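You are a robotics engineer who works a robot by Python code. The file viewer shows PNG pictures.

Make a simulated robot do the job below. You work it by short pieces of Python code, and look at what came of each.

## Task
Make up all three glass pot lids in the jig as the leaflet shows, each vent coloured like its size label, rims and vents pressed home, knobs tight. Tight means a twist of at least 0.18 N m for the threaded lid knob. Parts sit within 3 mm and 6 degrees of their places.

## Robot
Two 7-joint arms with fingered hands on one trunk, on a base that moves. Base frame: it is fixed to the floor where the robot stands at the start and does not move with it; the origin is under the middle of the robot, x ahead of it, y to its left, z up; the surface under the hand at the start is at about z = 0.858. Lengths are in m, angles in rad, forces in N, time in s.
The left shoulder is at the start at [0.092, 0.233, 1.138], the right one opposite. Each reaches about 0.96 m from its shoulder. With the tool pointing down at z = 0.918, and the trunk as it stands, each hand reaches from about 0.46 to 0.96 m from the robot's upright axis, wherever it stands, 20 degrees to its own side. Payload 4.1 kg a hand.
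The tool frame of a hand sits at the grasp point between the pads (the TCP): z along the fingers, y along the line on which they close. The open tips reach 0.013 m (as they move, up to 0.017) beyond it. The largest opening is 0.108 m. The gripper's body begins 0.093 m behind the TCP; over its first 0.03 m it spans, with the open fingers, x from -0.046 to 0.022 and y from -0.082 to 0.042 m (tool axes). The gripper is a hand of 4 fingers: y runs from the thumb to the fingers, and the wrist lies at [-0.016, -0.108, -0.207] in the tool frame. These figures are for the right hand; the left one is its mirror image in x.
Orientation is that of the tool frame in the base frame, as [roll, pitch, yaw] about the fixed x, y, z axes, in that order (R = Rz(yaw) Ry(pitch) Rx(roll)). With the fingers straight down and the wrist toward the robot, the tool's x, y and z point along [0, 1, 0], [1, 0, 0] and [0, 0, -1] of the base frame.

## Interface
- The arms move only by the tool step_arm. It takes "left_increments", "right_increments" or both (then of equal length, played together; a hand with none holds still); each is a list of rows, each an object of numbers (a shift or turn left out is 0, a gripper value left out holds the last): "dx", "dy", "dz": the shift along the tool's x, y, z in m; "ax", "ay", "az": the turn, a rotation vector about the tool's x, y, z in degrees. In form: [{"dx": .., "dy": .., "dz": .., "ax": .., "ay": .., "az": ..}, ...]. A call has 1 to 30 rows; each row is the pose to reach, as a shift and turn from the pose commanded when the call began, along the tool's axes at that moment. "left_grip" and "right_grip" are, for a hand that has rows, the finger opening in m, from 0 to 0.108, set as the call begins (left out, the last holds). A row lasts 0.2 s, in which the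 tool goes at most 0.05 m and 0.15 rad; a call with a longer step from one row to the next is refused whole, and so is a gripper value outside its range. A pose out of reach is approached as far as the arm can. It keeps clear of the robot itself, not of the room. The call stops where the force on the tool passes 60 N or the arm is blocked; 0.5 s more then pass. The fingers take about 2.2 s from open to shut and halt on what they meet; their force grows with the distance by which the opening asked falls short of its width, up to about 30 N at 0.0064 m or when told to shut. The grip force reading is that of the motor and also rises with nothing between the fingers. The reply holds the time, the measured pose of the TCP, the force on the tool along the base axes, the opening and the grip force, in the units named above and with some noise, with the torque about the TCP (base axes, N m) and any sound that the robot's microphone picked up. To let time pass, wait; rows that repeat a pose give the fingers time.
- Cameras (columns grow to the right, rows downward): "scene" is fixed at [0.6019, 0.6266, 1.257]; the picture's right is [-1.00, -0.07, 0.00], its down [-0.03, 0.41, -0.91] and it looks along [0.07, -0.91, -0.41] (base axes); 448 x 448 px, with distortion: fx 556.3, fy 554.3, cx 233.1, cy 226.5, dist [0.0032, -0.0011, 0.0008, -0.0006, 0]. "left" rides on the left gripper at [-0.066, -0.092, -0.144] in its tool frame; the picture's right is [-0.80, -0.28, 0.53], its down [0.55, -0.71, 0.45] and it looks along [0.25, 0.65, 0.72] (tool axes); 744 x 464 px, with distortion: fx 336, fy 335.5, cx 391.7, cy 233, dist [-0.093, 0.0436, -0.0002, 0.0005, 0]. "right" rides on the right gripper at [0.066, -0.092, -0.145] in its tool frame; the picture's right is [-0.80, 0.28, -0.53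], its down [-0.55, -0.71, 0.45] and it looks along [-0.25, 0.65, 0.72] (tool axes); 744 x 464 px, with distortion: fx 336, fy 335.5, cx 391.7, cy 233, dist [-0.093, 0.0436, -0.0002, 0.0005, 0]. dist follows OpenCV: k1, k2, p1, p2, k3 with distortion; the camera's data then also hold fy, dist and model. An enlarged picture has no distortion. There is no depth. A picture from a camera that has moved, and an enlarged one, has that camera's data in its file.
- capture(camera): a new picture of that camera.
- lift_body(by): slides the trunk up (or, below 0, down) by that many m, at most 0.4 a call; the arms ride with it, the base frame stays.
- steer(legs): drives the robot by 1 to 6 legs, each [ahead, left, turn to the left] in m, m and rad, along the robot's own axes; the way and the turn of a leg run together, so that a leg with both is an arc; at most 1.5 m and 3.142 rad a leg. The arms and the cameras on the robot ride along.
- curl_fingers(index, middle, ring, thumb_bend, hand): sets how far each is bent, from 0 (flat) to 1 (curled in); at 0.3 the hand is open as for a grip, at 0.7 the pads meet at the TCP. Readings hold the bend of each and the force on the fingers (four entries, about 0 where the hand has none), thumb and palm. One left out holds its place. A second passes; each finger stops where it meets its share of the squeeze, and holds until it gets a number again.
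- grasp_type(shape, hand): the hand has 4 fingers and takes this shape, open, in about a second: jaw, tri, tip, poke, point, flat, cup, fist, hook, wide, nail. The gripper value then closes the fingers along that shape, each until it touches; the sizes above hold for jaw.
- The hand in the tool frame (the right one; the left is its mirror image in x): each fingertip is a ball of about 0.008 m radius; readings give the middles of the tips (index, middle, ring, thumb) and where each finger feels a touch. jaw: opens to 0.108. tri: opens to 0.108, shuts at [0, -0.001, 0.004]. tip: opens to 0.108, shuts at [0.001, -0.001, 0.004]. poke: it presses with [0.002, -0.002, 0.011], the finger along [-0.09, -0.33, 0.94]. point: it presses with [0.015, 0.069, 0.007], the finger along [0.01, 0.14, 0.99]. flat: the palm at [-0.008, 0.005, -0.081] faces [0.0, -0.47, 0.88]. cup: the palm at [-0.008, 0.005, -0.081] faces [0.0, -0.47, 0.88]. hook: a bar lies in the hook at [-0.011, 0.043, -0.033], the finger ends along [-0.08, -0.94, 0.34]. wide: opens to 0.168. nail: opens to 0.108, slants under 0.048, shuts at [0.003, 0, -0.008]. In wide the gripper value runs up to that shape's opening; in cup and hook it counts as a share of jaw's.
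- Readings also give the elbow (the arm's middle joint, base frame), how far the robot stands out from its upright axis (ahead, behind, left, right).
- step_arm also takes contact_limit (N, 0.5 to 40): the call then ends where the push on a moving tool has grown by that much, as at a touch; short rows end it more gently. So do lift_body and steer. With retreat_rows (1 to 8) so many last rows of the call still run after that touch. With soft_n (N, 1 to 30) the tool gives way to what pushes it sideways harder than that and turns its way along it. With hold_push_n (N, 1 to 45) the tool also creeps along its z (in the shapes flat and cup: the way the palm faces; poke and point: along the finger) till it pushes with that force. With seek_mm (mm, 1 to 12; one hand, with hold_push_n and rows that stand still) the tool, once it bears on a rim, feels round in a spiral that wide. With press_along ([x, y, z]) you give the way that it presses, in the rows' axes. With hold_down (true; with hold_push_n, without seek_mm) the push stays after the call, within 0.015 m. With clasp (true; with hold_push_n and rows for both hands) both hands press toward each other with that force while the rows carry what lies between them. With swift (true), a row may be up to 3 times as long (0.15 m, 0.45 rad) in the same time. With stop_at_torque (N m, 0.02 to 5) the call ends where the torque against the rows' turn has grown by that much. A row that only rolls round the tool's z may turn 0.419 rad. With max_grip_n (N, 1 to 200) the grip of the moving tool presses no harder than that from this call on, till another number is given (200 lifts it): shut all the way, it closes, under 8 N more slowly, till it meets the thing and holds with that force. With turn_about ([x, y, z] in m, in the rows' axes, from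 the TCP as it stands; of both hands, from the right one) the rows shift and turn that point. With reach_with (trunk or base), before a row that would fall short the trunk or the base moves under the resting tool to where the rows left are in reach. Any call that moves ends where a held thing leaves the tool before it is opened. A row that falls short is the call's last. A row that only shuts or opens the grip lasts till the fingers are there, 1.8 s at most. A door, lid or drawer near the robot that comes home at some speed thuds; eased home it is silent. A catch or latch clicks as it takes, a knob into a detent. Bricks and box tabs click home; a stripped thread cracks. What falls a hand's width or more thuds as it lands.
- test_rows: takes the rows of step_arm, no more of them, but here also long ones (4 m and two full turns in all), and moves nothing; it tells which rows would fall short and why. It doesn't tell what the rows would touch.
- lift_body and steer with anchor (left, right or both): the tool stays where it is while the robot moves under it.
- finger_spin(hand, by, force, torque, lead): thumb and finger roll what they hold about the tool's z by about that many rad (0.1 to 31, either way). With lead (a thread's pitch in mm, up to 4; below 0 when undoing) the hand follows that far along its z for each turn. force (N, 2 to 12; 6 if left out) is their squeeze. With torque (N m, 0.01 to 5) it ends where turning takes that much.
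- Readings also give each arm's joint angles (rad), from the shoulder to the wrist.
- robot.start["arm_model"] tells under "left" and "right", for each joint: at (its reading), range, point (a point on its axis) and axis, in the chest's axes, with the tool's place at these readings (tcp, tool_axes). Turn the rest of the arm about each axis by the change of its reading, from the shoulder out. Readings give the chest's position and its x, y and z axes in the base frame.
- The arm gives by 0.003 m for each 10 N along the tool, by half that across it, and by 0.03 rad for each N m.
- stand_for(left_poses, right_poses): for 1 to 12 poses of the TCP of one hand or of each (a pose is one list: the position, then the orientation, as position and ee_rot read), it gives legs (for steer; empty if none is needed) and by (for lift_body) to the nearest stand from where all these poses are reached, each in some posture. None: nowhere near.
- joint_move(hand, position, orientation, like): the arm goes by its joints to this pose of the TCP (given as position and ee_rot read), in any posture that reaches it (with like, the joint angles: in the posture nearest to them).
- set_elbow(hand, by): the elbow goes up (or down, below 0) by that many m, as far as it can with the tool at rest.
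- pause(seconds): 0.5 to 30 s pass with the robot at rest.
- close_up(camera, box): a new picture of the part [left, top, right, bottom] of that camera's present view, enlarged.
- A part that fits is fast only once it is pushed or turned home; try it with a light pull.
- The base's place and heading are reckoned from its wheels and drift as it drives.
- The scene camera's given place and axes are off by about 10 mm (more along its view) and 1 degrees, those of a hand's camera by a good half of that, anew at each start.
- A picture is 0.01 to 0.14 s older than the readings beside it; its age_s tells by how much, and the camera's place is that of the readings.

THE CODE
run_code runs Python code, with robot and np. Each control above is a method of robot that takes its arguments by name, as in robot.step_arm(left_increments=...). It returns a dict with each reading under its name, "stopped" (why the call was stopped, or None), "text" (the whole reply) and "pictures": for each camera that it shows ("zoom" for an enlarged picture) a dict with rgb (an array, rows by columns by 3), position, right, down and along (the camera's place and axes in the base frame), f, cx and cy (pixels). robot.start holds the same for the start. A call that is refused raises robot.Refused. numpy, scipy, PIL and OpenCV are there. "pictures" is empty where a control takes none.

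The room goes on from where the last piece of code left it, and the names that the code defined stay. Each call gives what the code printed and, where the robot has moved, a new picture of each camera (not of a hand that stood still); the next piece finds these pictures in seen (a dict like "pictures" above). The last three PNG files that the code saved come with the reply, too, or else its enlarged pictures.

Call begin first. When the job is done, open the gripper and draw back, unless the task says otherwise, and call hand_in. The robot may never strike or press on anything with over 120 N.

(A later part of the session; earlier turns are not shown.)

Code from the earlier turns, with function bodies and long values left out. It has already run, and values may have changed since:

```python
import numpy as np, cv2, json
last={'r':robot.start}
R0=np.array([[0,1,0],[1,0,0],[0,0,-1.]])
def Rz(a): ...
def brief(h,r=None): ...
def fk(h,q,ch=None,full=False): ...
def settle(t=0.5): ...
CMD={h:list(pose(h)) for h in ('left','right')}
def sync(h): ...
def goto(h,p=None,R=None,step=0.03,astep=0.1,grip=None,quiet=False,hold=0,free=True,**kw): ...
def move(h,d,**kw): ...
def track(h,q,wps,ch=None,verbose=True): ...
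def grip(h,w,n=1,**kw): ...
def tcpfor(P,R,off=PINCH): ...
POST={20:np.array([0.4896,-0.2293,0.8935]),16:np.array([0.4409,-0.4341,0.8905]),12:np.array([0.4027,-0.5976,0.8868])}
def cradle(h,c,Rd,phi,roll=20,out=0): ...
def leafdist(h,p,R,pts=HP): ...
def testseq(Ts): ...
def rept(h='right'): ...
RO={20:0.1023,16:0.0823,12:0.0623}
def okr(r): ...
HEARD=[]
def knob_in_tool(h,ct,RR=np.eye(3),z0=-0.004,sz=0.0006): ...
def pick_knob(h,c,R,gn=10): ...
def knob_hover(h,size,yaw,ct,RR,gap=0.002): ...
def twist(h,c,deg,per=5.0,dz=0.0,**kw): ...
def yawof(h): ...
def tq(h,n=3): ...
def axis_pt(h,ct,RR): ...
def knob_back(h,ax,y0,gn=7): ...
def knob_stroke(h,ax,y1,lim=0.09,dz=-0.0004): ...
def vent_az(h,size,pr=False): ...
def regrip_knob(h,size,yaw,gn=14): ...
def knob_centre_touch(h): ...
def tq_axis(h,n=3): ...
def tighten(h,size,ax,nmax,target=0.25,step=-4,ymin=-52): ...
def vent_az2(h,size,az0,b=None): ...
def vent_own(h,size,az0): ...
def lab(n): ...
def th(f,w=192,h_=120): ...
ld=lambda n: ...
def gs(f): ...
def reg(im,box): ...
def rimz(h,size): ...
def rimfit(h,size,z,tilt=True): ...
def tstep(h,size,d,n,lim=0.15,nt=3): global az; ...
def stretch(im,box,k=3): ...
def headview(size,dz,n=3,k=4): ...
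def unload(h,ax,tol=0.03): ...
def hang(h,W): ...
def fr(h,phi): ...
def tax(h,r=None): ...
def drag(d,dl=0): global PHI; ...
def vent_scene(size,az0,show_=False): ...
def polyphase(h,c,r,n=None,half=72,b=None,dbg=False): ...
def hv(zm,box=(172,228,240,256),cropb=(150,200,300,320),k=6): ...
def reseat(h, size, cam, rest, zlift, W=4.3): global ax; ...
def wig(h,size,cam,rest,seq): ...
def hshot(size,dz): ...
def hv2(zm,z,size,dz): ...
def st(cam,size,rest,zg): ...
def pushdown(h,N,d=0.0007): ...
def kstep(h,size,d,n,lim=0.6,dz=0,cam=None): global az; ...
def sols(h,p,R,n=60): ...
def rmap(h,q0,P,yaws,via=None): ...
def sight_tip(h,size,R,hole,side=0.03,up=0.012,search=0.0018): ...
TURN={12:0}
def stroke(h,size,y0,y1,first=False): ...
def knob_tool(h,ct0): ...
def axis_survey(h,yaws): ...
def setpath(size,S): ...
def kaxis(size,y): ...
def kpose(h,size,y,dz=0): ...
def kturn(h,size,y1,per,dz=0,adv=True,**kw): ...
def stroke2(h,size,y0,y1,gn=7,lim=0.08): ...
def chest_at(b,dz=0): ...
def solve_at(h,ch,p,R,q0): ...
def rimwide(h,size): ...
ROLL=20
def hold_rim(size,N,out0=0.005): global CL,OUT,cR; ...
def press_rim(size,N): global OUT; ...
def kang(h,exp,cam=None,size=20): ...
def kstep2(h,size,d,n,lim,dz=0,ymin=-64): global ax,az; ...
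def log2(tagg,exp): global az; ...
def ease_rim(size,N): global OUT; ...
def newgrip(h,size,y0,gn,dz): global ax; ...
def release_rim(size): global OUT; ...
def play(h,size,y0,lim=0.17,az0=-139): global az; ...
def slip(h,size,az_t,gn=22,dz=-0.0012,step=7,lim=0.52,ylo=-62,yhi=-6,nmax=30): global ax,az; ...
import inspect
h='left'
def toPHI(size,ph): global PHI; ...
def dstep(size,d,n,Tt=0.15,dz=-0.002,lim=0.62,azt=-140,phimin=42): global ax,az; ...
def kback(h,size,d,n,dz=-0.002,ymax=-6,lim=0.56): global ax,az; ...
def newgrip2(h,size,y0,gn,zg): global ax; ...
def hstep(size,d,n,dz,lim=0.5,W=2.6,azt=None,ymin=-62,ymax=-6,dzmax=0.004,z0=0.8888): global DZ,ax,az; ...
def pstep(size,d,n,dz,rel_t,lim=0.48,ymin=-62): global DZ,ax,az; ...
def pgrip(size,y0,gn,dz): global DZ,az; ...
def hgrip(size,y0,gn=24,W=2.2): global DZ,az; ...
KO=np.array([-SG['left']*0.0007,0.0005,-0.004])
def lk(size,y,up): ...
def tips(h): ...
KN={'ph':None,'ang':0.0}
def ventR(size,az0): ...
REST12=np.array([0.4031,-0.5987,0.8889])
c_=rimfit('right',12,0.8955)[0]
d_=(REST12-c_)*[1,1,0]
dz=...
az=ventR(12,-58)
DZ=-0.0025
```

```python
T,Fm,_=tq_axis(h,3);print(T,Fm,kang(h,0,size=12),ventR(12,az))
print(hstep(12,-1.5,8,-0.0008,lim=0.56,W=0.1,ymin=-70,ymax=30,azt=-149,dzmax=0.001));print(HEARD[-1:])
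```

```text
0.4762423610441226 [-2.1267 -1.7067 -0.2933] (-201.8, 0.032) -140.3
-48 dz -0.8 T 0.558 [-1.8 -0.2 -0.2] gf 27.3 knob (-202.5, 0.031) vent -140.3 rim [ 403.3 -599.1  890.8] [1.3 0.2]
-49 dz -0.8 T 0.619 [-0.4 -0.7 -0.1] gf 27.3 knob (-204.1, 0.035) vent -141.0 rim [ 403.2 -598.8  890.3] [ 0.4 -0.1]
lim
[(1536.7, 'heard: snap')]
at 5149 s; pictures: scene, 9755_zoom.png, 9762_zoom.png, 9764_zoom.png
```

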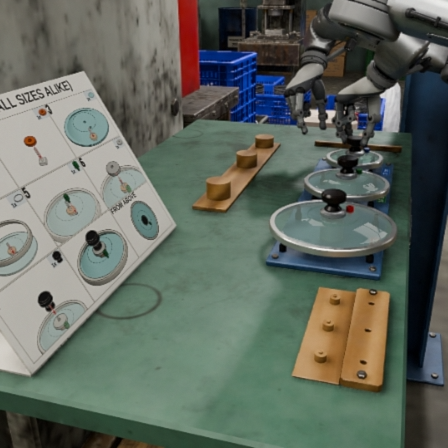

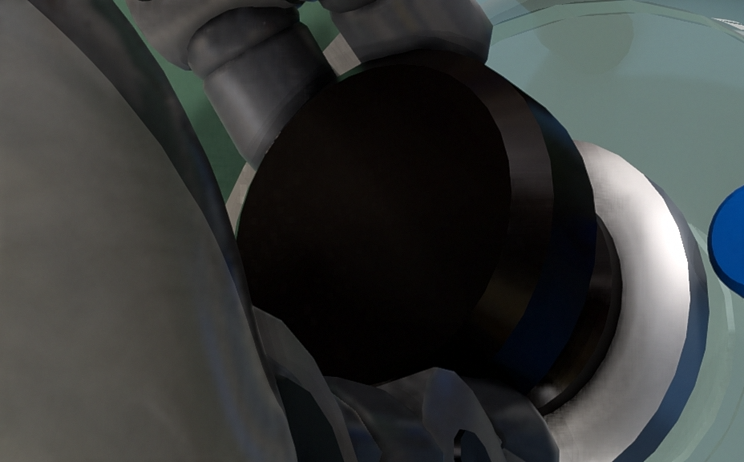

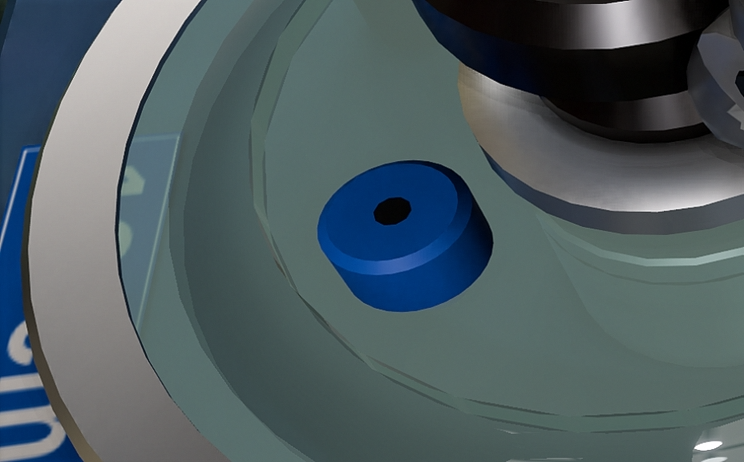

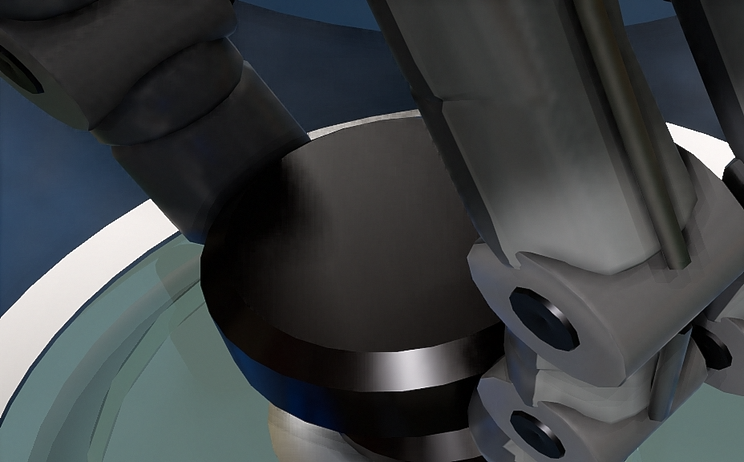

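```python
for k in range(14):
    okr(kturn(h,12,yawof(h)+1.5,1.5,dz=-0.0008,adv=False));ax=kaxis(12,yawof(h));T,Fm,_=tq_axis(h,2);az=ventR(12,az);print(round(yawof(h),1),round(T,3),Fm.round(1),kang(h,0.5,size=12),az)
    if T<0.04: break
print(rimfit('right',12,0.889)[:2])
```

```text
-47.5 0.497 [-1.1 -1.  -2. ] (-202.8, 0.032) -140.2
-46.0 0.354 [ 0.6 -0.6 -0.4] (-202.2, 0.03) -139.4
-44.5 0.26 [ 1.2 -1.3 -0. ] (-201.4, 0.032) -138.6
-43.0 0.195 [ 1.9 -1.6  0.1] (-200.4, 0.031) -137.9
-41.5 0.115 [ 1.8 -0.7 -0.2] (-199.7, 0.033) -136.6
-40.0 0.086 [ 2. -1. -0.] (-198.6, 0.03) -135.7
-38.5 0.062 [ 2.   0.4 -0. ] (-197.7, 0.035) -134.5
-37.0 -0.006 [ 1.3 -0.1 -0.1] (-194.7, 0.034) -131.6
(array([ 0.4029, -0.5989,  0.8903]), array([-0.4, -1. ]))
at 5164 s; pictures: scene, left, 9818_zoom.png, 9823_zoom.png, 9825_zoom.png
```

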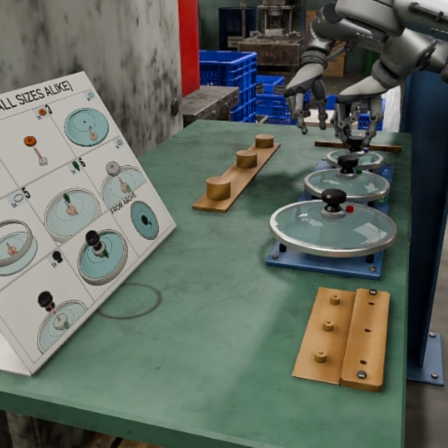

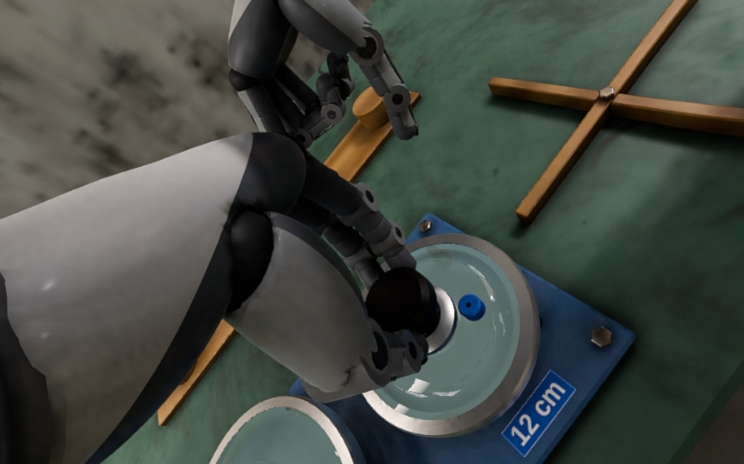

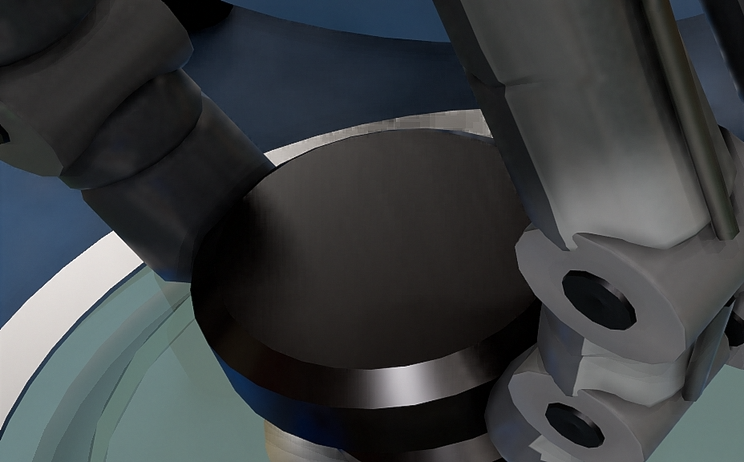

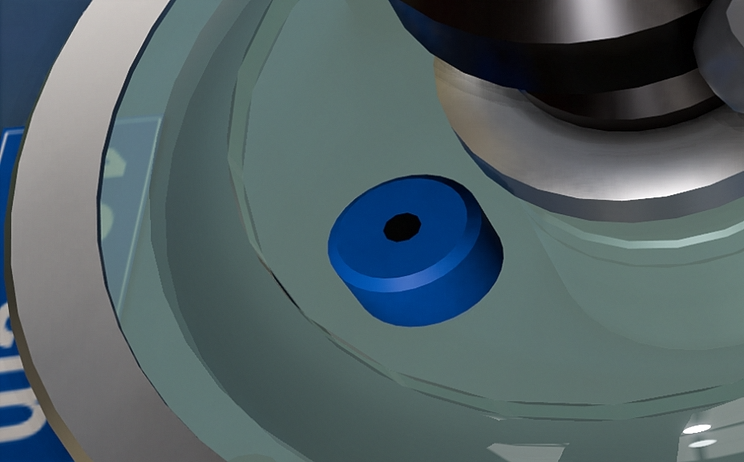

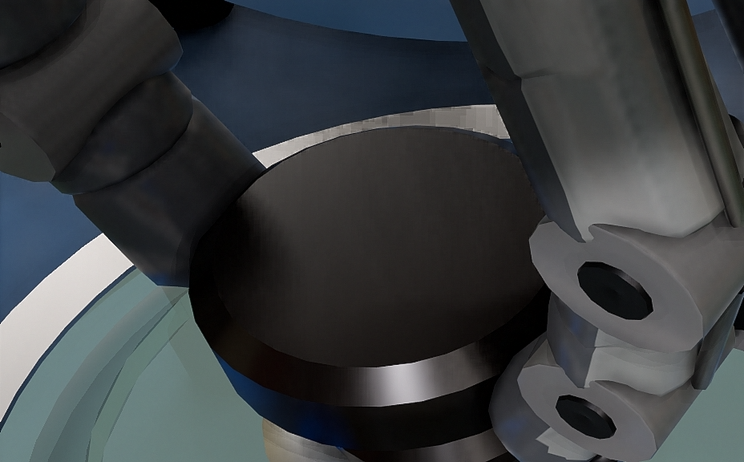

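```python
okr(goto(h,*kpose(h,12,yawof(h),-0.0022),step=0.0007,quiet=True,free=False));print(tq_axis(h,1)[:2])
print(pstep(12,-2.0,8,-0.0022,-999,lim=0.33,ymin=-70))
T=tq_axis(h,1)[0];okr(kturn(h,12,yawof(h)+4,1.5,dz=-0.0022,adv=False));print(tq_axis(h,1)[:2],ventR(12,az))
grip(h,0.05,n=2);grip(h,0.05,n=1);settle()
az=ventR(12,az+3);print(az,kang(h,3,size=12),rimfit('right',12,0.889)[:2])
settle(2.0);print(ventR(12,az),rimfit('right',12,0.889)[:2],HEARD[-1:])
```

```text
(np.float64(0.05320786968254555), array([ 2.07,  0.12, -0.3 ]))
-39 dz -2.2 T 0.034 [ 2.4 -0.5  0. ] gf 27.5 knob (-196.9, 0.035) vent -134.4 rel -62.5
-41 dz -2.2 T 0.119 [ 2.8 -1.  -0.2] gf 26.9 knob (-198.8, 0.03) vent -135.9 rel -62.9
-43 dz -2.2 T 0.16 [ 2.3 -1.5  0. ] gf 26.9 knob (-200.4, 0.031) vent -137.9 rel -62.5
-45 dz -2.2 T 0.228 [ 1.7 -2.6  0.2] gf 27.1 knob (-202.0, 0.032) vent -139.0 rel -63.0
-47 dz -2.2 T 0.344 [ 1.8 -1.8  0.6] gf 26.6 knob (-203.5, 0.03) vent -140.2 rel -63.3
lim
(np.float64(0.05501788853999317), array([-0.79, -2.21,  0.14])) -138.3
-134.9 (-197.3, 0.032) (array([ 0.4031, -0.599 ,  0.8894]), array([-0.7, -0.1]))
-134.7 (array([ 0.4031, -0.5989,  0.8894]), array([-0.7, -0.1])) [(1536.7, 'heard: snap')]
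at 5183 s; pictures: scene, left, 9877_zoom.png, 9879_zoom.png, 9884_zoom.png
```

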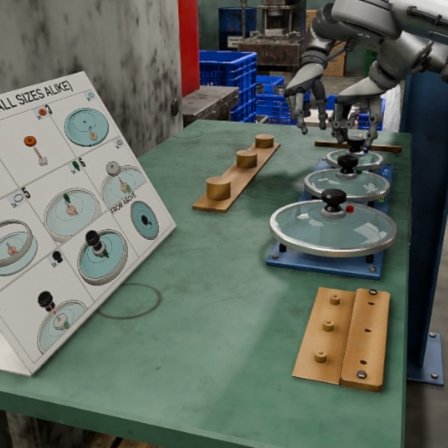

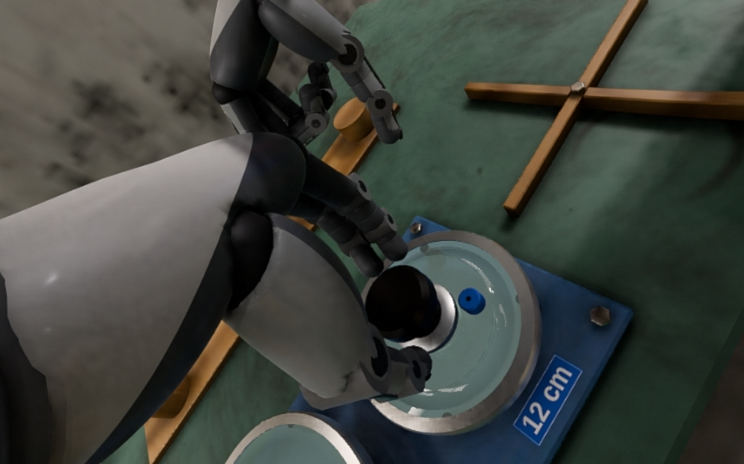

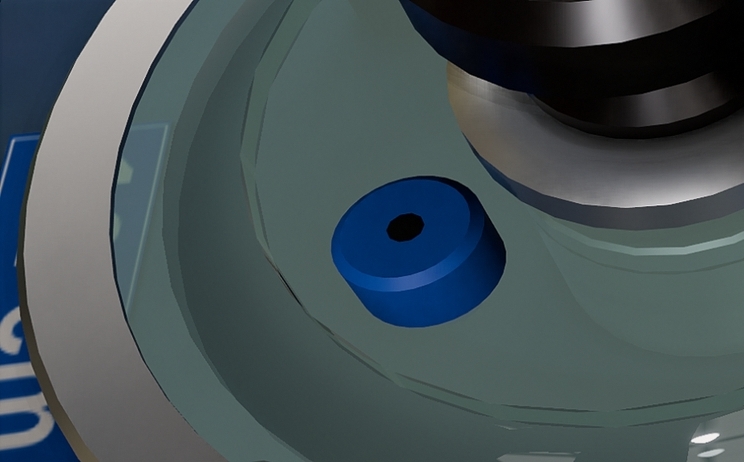

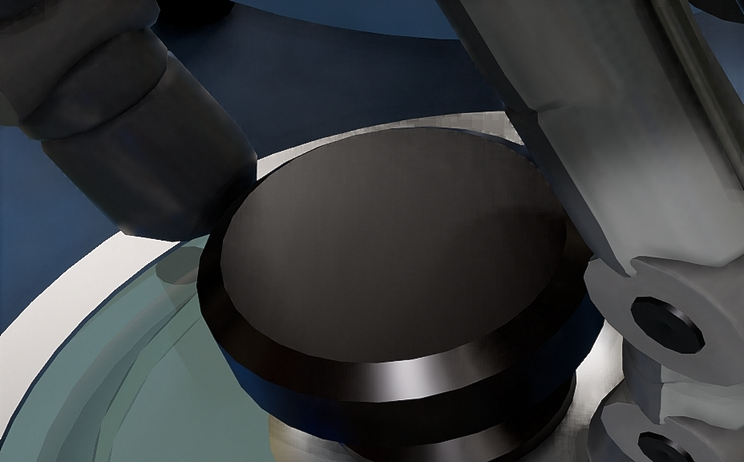

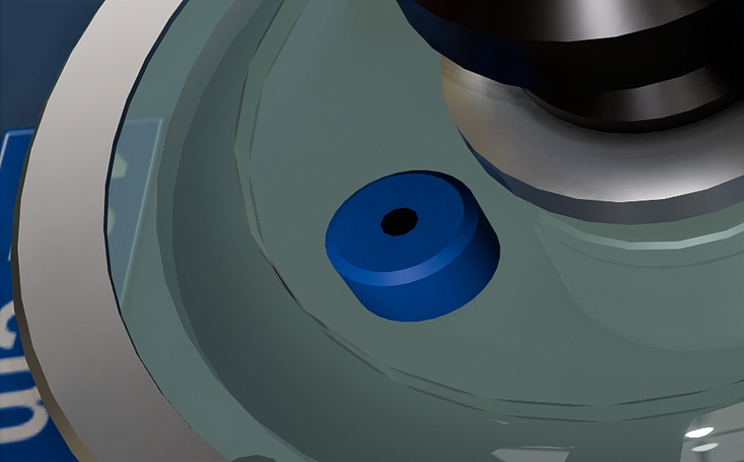

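```python
okr(move('left',[0,0,0.07],step=0.012,quiet=True,free=False));settle();sync('left')
okr(move('right',[0,0,0.06],step=0.015,quiet=True,free=False));settle();sync('right')
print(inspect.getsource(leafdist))
c20=np.r_[POST[20][:2],0.8855];qR=np.array(last['r']['right_joint angles'])
for ph in (40,50,60,70):
    p_,R_=cradle('right',c20,RO[20],ph,ROLL,0.01)
    o=track('right',qR,[(p_+[0,0,0.10],R_),(p_,R_)],verbose=False)
    print(ph,p_.round(3),[(round(x[1],4),round(x[2],2),np.round(leafdist(fk('right',x[0],None,True)[2]),3)) for x in o])
    p2,R2=cradle('right',c20,RO[20],ph,ROLL,0.0)
    Wt=p2+tips('right')@R2.T;print('   to16',(np.hypot(*(Wt[[0,3],:2]-POST[16][:2]).T)-RO[16]).round(3))
    print('  ',testseq([{'right':tuple(CMD['right']),'left':lk(20,-20,0.07)},{'right':(p_+[0,0,0.10],R_),'left':lk(20,-20,0.07)},{'right':(p_,R_),'left':lk(20,-20,0)},{'right':(p_,R_),'left':lk(20,-60,0)},{'right':(p_,R_),'left':lk(20,5,0)}]))
```

```text
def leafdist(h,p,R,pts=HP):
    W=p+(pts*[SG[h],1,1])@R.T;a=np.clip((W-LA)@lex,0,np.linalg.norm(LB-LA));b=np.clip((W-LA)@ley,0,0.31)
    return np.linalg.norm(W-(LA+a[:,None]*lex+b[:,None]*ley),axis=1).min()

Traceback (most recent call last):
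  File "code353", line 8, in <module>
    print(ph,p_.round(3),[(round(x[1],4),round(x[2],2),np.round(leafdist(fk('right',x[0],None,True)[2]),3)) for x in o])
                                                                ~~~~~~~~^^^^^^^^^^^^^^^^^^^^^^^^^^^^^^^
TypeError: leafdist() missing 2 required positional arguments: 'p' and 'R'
at 5187 s; pictures: scene, right, left
```

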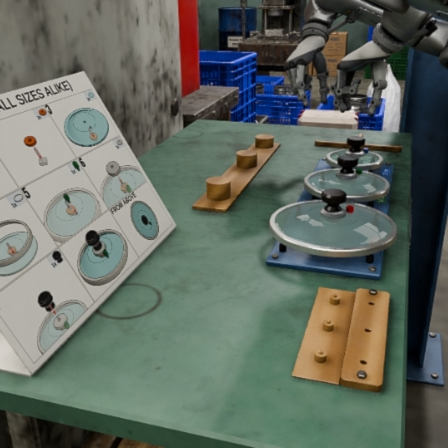

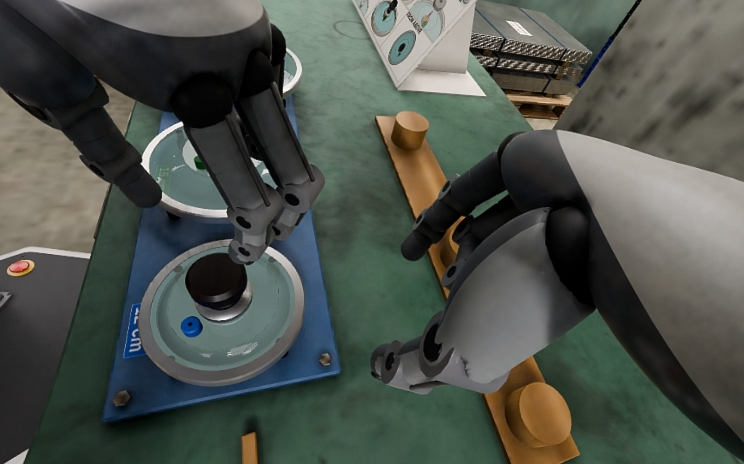

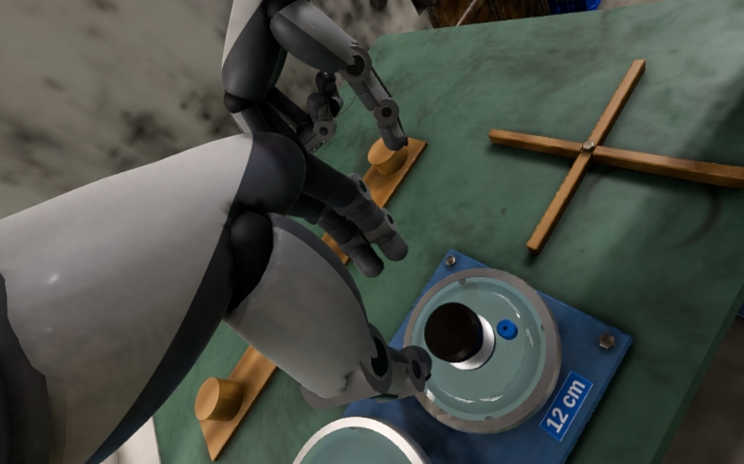

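```python
for ph in (40,50,60,70):
    p_,R_=cradle('right',c20,RO[20],ph,ROLL,0.01)
    o=track('right',qR,[(p_+[0,0,0.10],R_),(p_,R_)],verbose=False)
    print(ph,p_.round(3),[(round(x[1],4),round(x[2],2)) for x in o],'leaf',round(leafdist('right',p_,R_),3),round(leafdist('right',p_+[0,0,0.1],R_),3))
    p2,R2=cradle('right',c20,RO[20],ph,ROLL,0.0)
    Wt=p2+tips('right')@R2.T;print('   to16',(np.hypot(*(Wt[[0,3],:2]-POST[16][:2]).T)-RO[16]).round(3))
    print('  ',testseq([{'right':tuple(CMD['right']),'left':lk(20,-20,0.07)},{'right':(p_+[0,0,0.10],R_),'left':lk(20,-20,0.07)},{'right':(p_,R_),'left':lk(20,-20,0)},{'right':(p_,R_),'left':lk(20,-55,0)},{'right':(p_,R_),'left':lk(20,-5,0)}]))
```

```text
40 [ 0.56  -0.315  0.89 ] [(np.float64(0.0), np.float64(0.69)), (np.float64(0.0), np.float64(0.65))] leaf 0.146 0.19
   to16 [0.124 0.053]
   (18, 'every row is in reach')
50 [ 0.574 -0.301  0.89 ] [(np.float64(0.0), np.float64(0.56)), (np.float64(0.0), np.float64(0.53))] leaf 0.129 0.175
   to16 [0.141 0.071]
   (18, 'every row is in reach')
60 [ 0.586 -0.285  0.89 ] [(np.float64(0.0), np.float64(0.4)), (np.float64(0.0), np.float64(0.36))] leaf 0.121 0.168
   to16 [0.158 0.089]
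   (19, 'every row is in reach')
70 [ 0.594 -0.267  0.89 ] [(np.float64(0.023), np.float64(0.18)), (np.float64(0.0239), np.float64(0.13))] leaf 0.123 0.17
   to16 [0.174 0.108]
   (19, 'right hand would fall short: row 11, 12, 13, 14, 15, 16, 17, 18, 19 (row 11: the arm is stretched; short by 0.056 m and 0.052 rad; no clear posture reaches the last pose from here; it does with the base 0.1 m ahead and 0.0 to the left; it does with the tool turned by [0.175, -0.471, -0.122] rad about the base axes; with reach_with the robot looks for a place from which the rows are in reach)')
at 5187 s; pictures: scene
```

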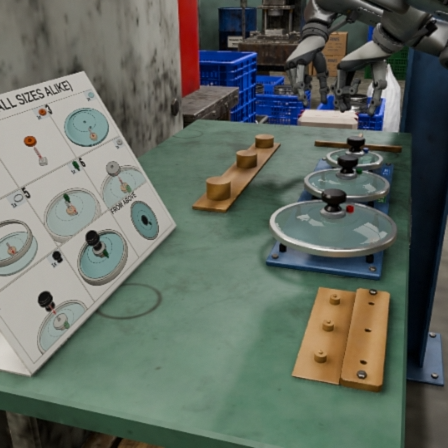

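```python
PHI=52
okr(goto('left',*lk(20,-25,0.065),step=0.02,quiet=True));brief('left')
p_,R_=cradle('right',c20,RO[20],PHI,ROLL,0.015)
okr(goto('right',p_+[0,0,0.105],R_,step=0.02,quiet=True));okr(goto('right',p_+[0,0,0.04],R_,step=0.008,contact_limit=3,quiet=True));brief('right')
REST20=rimfit('right',20,0.889);print(REST20);az=ventR(20,-144);print(az)
okr(goto('left',*lk(20,-25,0.02),step=0.008,quiet=True));settle()
c1,n_,e_=knob_tool('left',KO+[0,0,0.02]);w=CMD['left'][0]+CMD['left'][1]@c1;print(c1,n_,e_,w)
R=Rz(-25)@R0
okr(goto('left',tcpfor(w+[0,0,0.004],R,KO),R,step=0.004,contact_limit=2,quiet=True,free=False));settle()
c1,n_,e_=knob_tool('left',KO+[0,0,0.004]);w=CMD['left'][0]+CMD['left'][1]@c1;print(c1,n_,e_,w)
okr(goto('left',tcpfor(w,R,KO),R,step=0.002,quiet=True,free=False));settle();rept('left')
ax=w.copy();grip(h,0.047,n=2)
S=axis_survey(h,[-62,-48,-34,-20,-6]);setpath(20,S);TURN[20]=0.0
KN={'ph':None,'ang':0.0};print(kang(h,0,size=20))
```

```text
left t 5191.8 pos [0.4863, -0.2287, 0.9994] rpy [-179.9    0.2   64.9] F [0.8, 0.1, 0.1] T [-0.04, -0.01, -0.02] w 0.052 gf 0.0 ff [0.0, 0.0, 0.1, 0.1, 0.1, 0.0] stop None
right t 5200.2 pos [0.5803, -0.2999, 0.9282] rpy [-179.3  -20.1  139.7] F [0.9, -0.2, -0.1] T [-0.04, -0.01, -0.01] w 0.0541 gf 0.1 ff [0.1, 0.1, 0.0, 0.1, 0.0, 0.1] stop None
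(array([ 0.4887, -0.2288,  0.8881]), array([-0.1, -0.3]), [(73, 0.03, 0.17), (78, -0.04, 0.19)])
-143.8
[-0.0001  0.0012  0.0148] 115 0.21 [ 0.4886 -0.2294  0.9428]
[ 0.0015  0.0009 -0.0004] 114 0.26 [ 0.4893 -0.2289  0.9432]
  F [-0.11, 0.31, -0.39] w 0.052 gf 0.2 ff [0.1, 0.0, 0.1, 0.0, 0.1, 0.0]
   -62 [ 0.   0.7 -2.5] 108 0.24 [ 488.8 -229.4  941.8]
   -48 [ 0.3  0.1 -3. ] 112 0.21 [ 488.7 -228.9  942.2]
   -34 [ 1.  -0.3 -4.6] 111 0.6 [ 488.8 -228.2  943.8]
   -20 [ 1.7  0.  -3.8] 115 0.43 [ 489.2 -227.8  943. ]
   -6 [ 1.5 -0.2 -4.7] 112 0.53 [ 488.7 -228.   943.9]
(0.0, 0.034)
at 5216 s; pictures: scene, right, left, 9933_zoom.png, 9937_zoom.png, 9939_zoom.png
```

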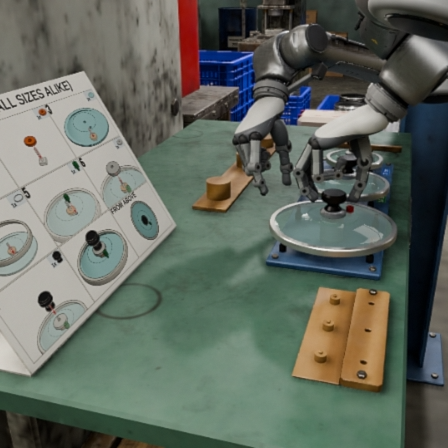

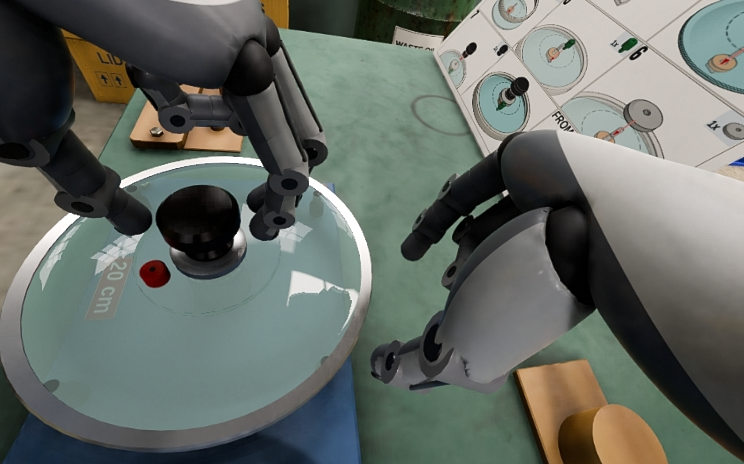

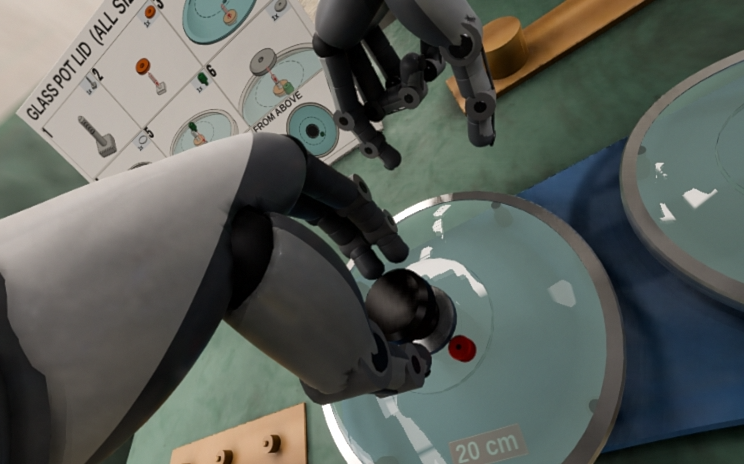

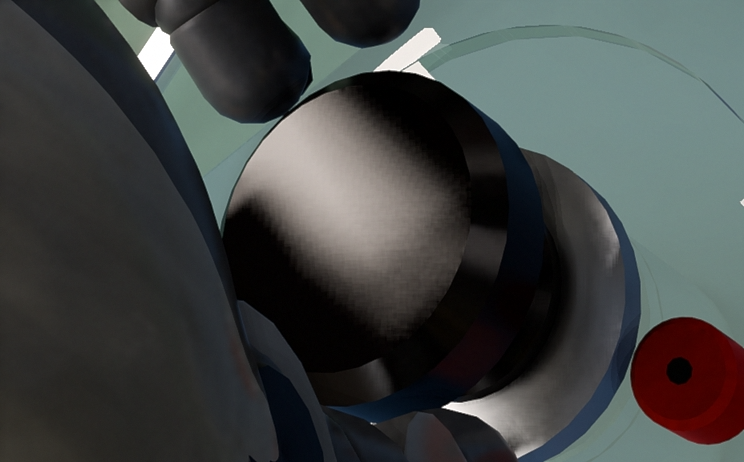

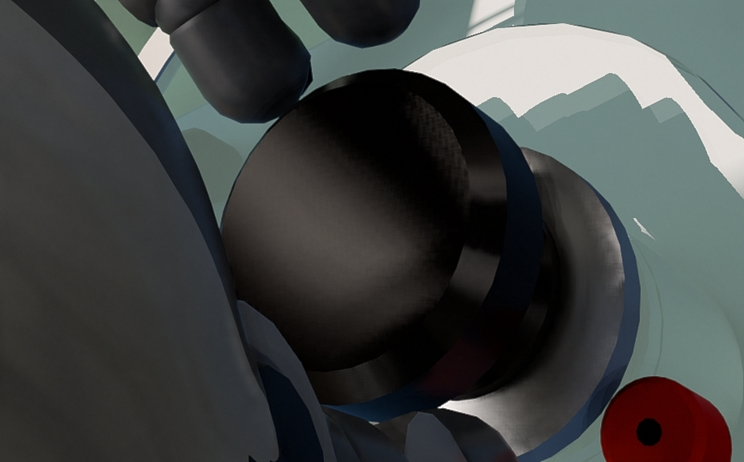

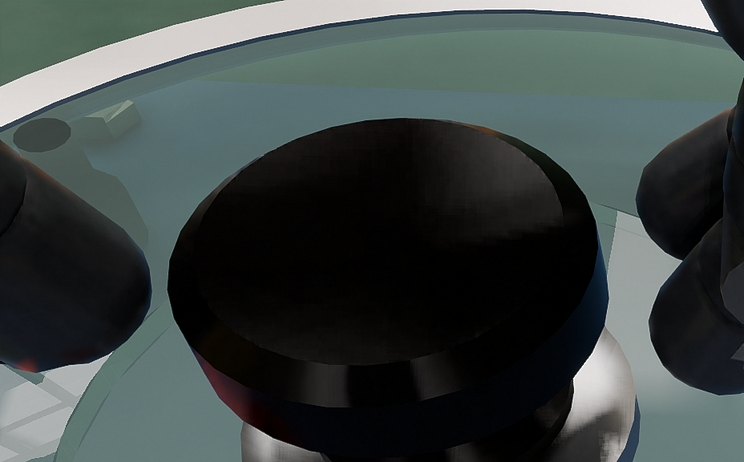

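```python
DZ=0;pgrip(20,-8,27,0.0005)
print(hstep(20,-3,14,0.0005,lim=0.45,W=3.3,azt=-160,dzmax=0.003,z0=0.8881))
```

```text
open F [-0.03, 0.15, -0.08] z err 0.4
  grip [-1.06, -0.3, 0.07] 21.4 (-0.2, 0.03) [[-0.0073, 0.0176, 0.0047], [0.0085, 0.0179, 0.004], None, [0.0018, -0.0201, 0.0024]] [[-0.0091, 0.022, 0.0035], [0.0106, 0.0226, 0.0034], [0.0272, -0.0051, -0.0714], [0.0019, -0.0246, 0.0033]] [8.6, 8.7, 0.1, 0.0, 18.4, 0.1]
  start -144.4 -0.7 rel 143.7 (np.float64(-0.012181453796133493), array([-1.99, -0.68, -1.81]))
-11 dz 0.5 T 0.047 [-2.8 -0.7 -1. ] gf 27.2 knob (-3.6, 0.029) vent -147.4 rim [ 488.8 -228.2  889.1] [0.2 0. ]
-14 dz 0.9 T 0.123 [-2.2 -0.8 -1. ] gf 27.4 knob (-6.1, 0.033) vent -149.5 rim [ 488.6 -228.4  889.9] [0.5 0.3]
-17 dz 0.9 T 0.152 [-2.6  0.5 -1. ] gf 27.3 knob (-8.1, 0.03) vent -150.2 rim [ 488.7 -228.3  889.9] [ 0.9 -0.3]
-20 dz 0.9 T 0.211 [-2.5  0.5 -0.6] gf 26.7 knob (-10.4, 0.033) vent -151.9 rim [ 488.7 -228.3  890. ] [ 1.  -0.2]
-23 dz 0.9 T 0.239 [-2.9 -1.4 -2.6] gf 27.0 knob (-12.1, 0.032) vent -154.0 rim [ 488.6 -228.2  890.2] [ 1.3 -0.1]
-26 dz 0.5 T 0.246 [-2.9 -1.   0. ] gf 26.7 knob (-14.4, 0.031) vent -155.8 rim [ 488.7 -228.3  890.1] [ 1.2 -0.1]
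-29 dz 0.5 T 0.237 [-3.5  0.4 -0.5] gf 27.0 knob (-16.3, 0.033) vent -157.2 rim [ 488.7 -228.4  890.1] [ 1.3 -0.2]
-32 dz 0.5 T 0.241 [-0.4  0.7 -2.6] gf 27.3 knob (-19.0, 0.025) vent -161.1 rim [ 488.5 -228.3  890.2] [ 0.5 -0.9]
az
at 5245 s; pictures: scene, left, 10045_zoom.png, 10047_zoom.png, 10049_zoom.png
```

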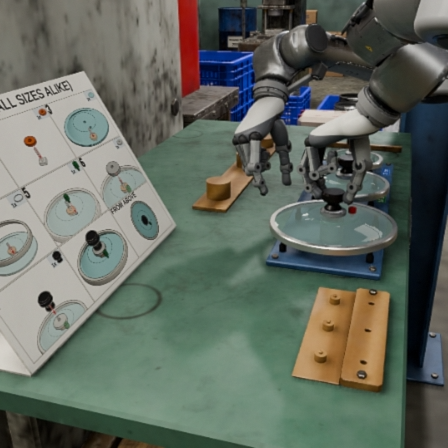

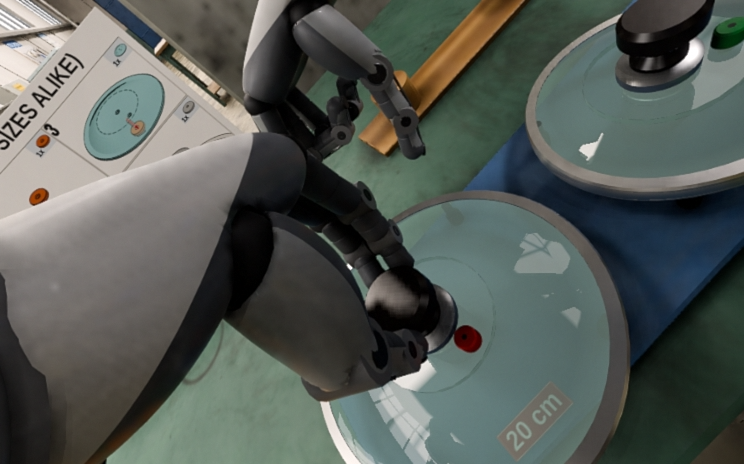

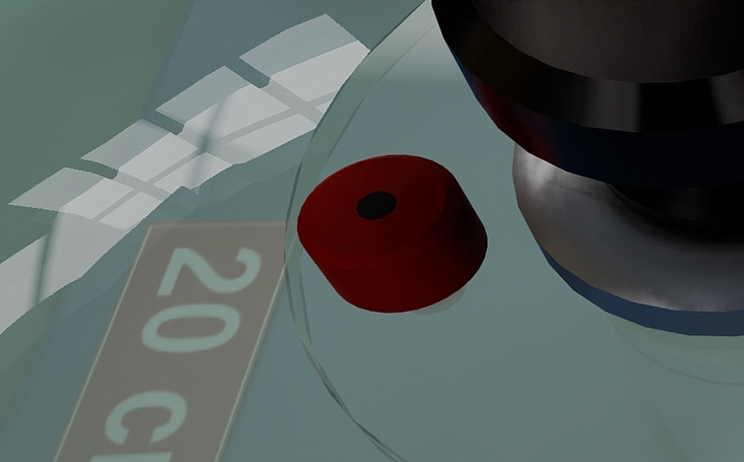

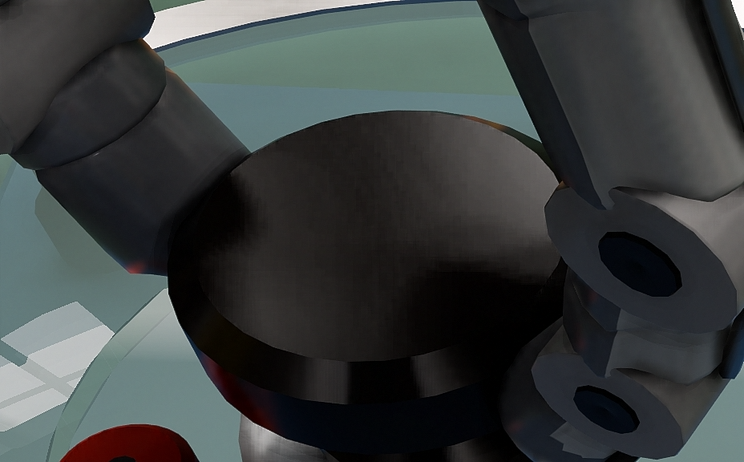

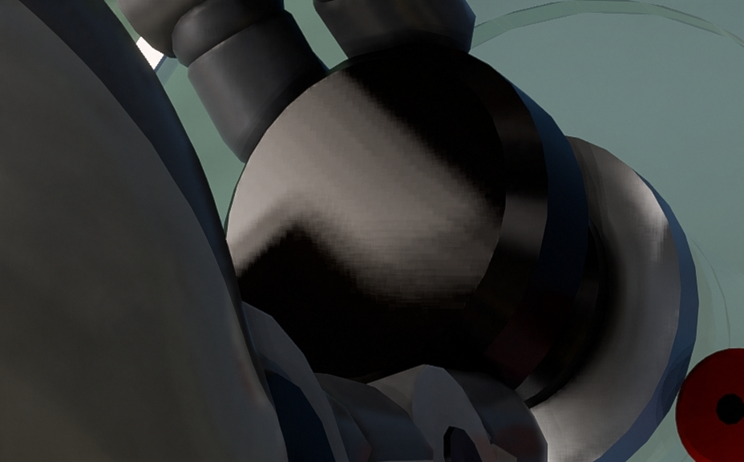

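```python
okr(kturn(h,20,yawof(h)+4,1.5,dz=DZ,adv=False))
okr(goto(h,*kpose(h,20,yawof(h),-0.001),step=0.0007,quiet=True,free=False));DZ=-0.001
print(tq_axis(h,1)[:2],ventR(20,az+3),yawof(h))
PHI=41;p_,R_=cradle('right',c20,RO[20],PHI,ROLL,0.012)
okr(goto('right',p_+[0,0,0.04],R_,step=0.008,quiet=True))
hold_rim(20,10)
def rdrag(size,d,n,azt,pmin=40,pmax=62,lim=0.5):
    global az
    for k in range(n):
        if not pmin<=PHI+d<=pmax: return 'phi'
        if (azt-az)*np.sign(d)<1.5: return 'az'
        drag(d);T,Fm,_=tq_axis(h,1);tr=tax('right');az=ventR(size,az+d*0.7);ka=kang(h,0,size=size)
        print(PHI,'T',round(T,2),'TR',round(tr,2),Fm.round(1),fr('right',PHI),'knob',ka,'vent',az)
        if abs(T)>lim: return 'lim'
az=ventR(20,az+3);print(az,kang(h,3,size=20))
print(rdrag(20,3,7,-95))
```

```text
(np.float64(0.08123975598119108), array([ 0.17,  2.14, -0.3 ])) -157.3 -27.999999999999996
  rim [ 0.4885 -0.2294  0.8899] [-0.  -1.1]
  out -7.0 [  0.3 -12.6   0.6] [6.0, 0.0, 0.1, 0.1, 5.9, 0.0] (array([ 0.4867, -0.2266,  0.8878]), array([-1.5,  0.7]))
-156.6 (-15.9, 0.03)
44 T 0.2 TR -0.16 [-0.4  4.5  0. ] [ -0.8 -12.5   0.6] knob (-14.6, 0.034) vent -154.1
47 T 0.24 TR -0.31 [-0.8  3.7 -0.3] [ -1.2 -12.    0.2] knob (-12.3, 0.031) vent -158.4
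50 T 0.39 TR -0.48 [-1.   3.3  0.1] [ -2.7 -12.5   0.5] knob (-10.9, 0.032) vent -150.2
53 T 0.45 TR -0.51 [-0.4  3.5  0.1] [ -2.2 -12.3   0.3] knob (-10.6, 0.028) vent -140.5
56 T 0.42 TR -0.55 [-0.2  3.6 -0. ] [ -2.9 -11.4   0.3] knob (-10.3, 0.032) vent -134.3
59 T 0.42 TR -0.57 [-0.8  3.6 -0.2] [ -3.  -11.5   0.2] knob (-10.1, 0.032) vent -134.0
  ! ['stopped in row 3 (right hand): the held thing left the tool; the commanded pose is now the measured one']
Traceback (most recent call last):
  File "code357", line 16, in <module>
    print(rdrag(20,3,7,-95))
          ~~~~~^^^^^^^^^^^^
  File "code357", line 12, in rdrag
    drag(d);T,Fm,_=tq_axis(h,1);tr=tax('right');az=ventR(size,az+d*0.7);ka=kang(h,0,size=size)
    ~~~~^^^
  File "code244", line 6, in drag
    okr(run(P,free=False));PHI+=d
    ~~~^^^^^^^^^^^^^^^^^^^
  File "code132", line 6, in okr
    def okr(r): assert not r['stopped'] and 'out of reach' not in r['text'],r['text'][:300]
                       ^^^^^^^^^^^^^^^^^^^^^^^^^^^^^^^^^^^^^^^^^^^^^^^^^^^^
AssertionError: time_s: 5281.1
left_position: [0.4875, -0.229, 0.9372]
left_ee_rot: [3.141, 0.002, 1.105]
left_ft_force: [0.7, 2.1, -0.4]
left_wrist_torque: [-0.02, -0.02, 0.21]
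left_gripper_width: 0.0303
left_gripper_force: 27.1
left_shape: tri
left_bend: [0.6, 0.6, 1.0, 0.55]
left_finger forces: [11.9, 12.7, 0.0,
at 5281 s; pictures: scene, right, left, 10122_zoom.png, 10126_zoom.png, 10128_zoom.png
```

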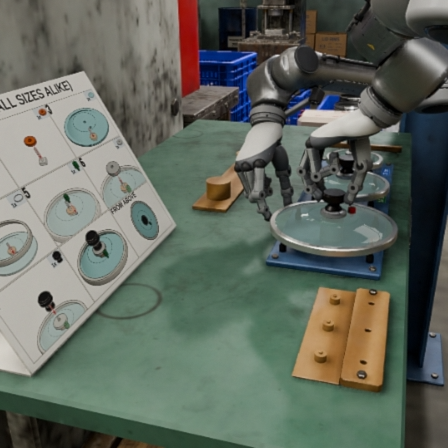

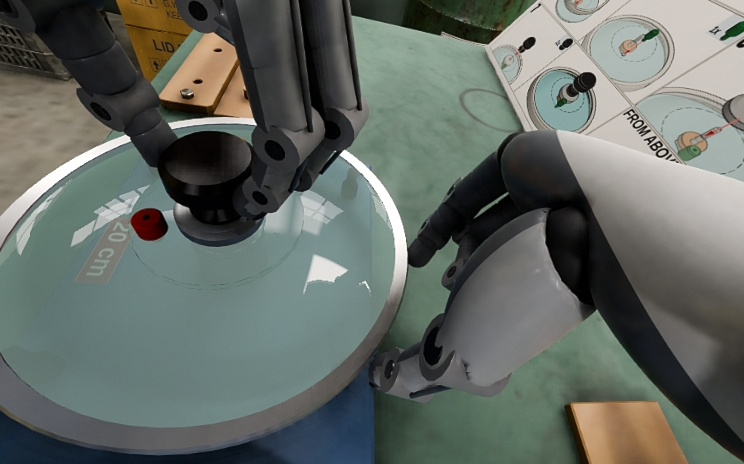

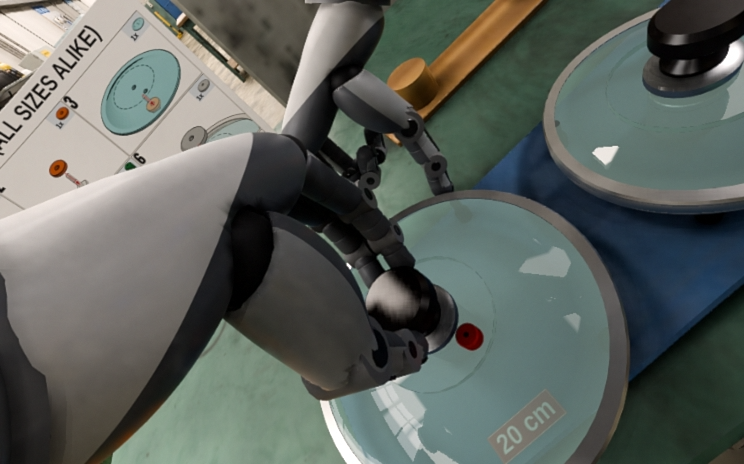

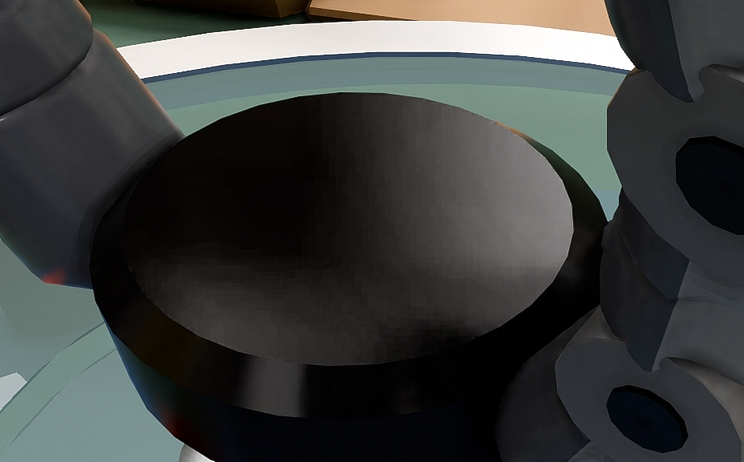

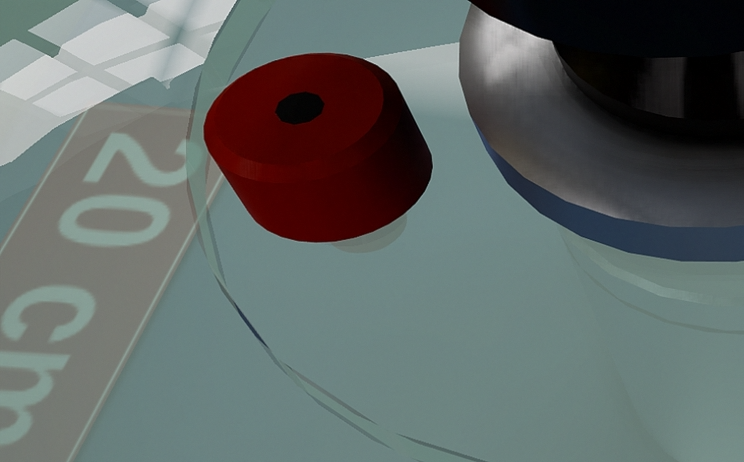

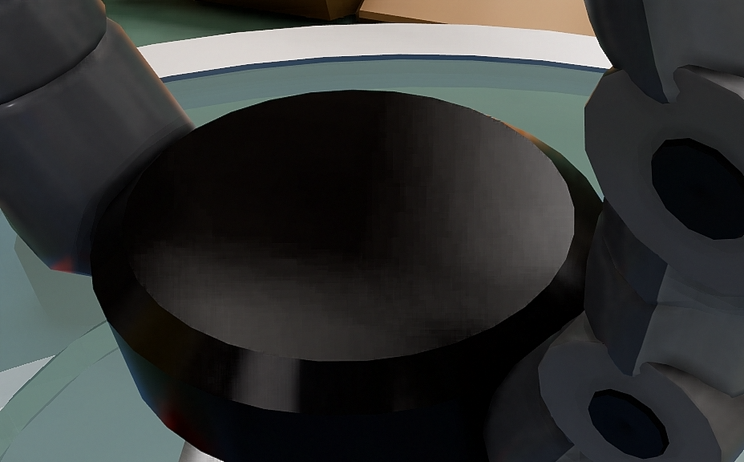

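```python
PHI=60;OUT=-0.003;release_rim(20)
T=tq_axis(h,2)[0];print(T,rimfit('right',20,0.889)[:2]);toPHI(20,50)
az=ventR(20,-153);print(az,vent_own('right',20,az),kang(h,-3,size=20))
grip(h,0.047,n=2);grip(h,0.047,n=1);settle()
S=axis_survey(h,[-6,-20,-34,-48,-62]);setpath(20,S)
az=ventR(20,az);print(az,kang(h,0,size=20),rimfit('right',20,0.889)[:2])
```

```text
-0.029436751328570623 (array([ 0.4884, -0.2284,  0.8884]), array([ 0.1, -0.2]))
-153.8 (np.float64(-153.8), np.float64(30.8), np.float64(0.98)) (-13.2, 0.032)
   -6 [ 0.6 -1.3 -6.2] 110 0.4 [ 487.1 -228.   944.1]
   -20 [ 0.1 -0.1 -4.4] 111 0.26 [ 488.1 -228.4  942.2]
   -34 [-0.6 -0.3 -4.6] 112 0.26 [ 487.5 -228.7  942.5]
   -48 [-0.8  1.2 -5. ] 115 0.22 [ 488.4 -229.6  942.9]
   -62 [-0.5  1.  -5.1] 114 0.25 [ 488.2 -229.1  942.9]
-153.8 (-13.1, 0.032) (array([ 0.4884, -0.2289,  0.8881]), array([-0. , -0.3]))
at 5300 s; pictures: scene, right, left, 10170_zoom.png, 10172_zoom.png, 10174_zoom.png
```

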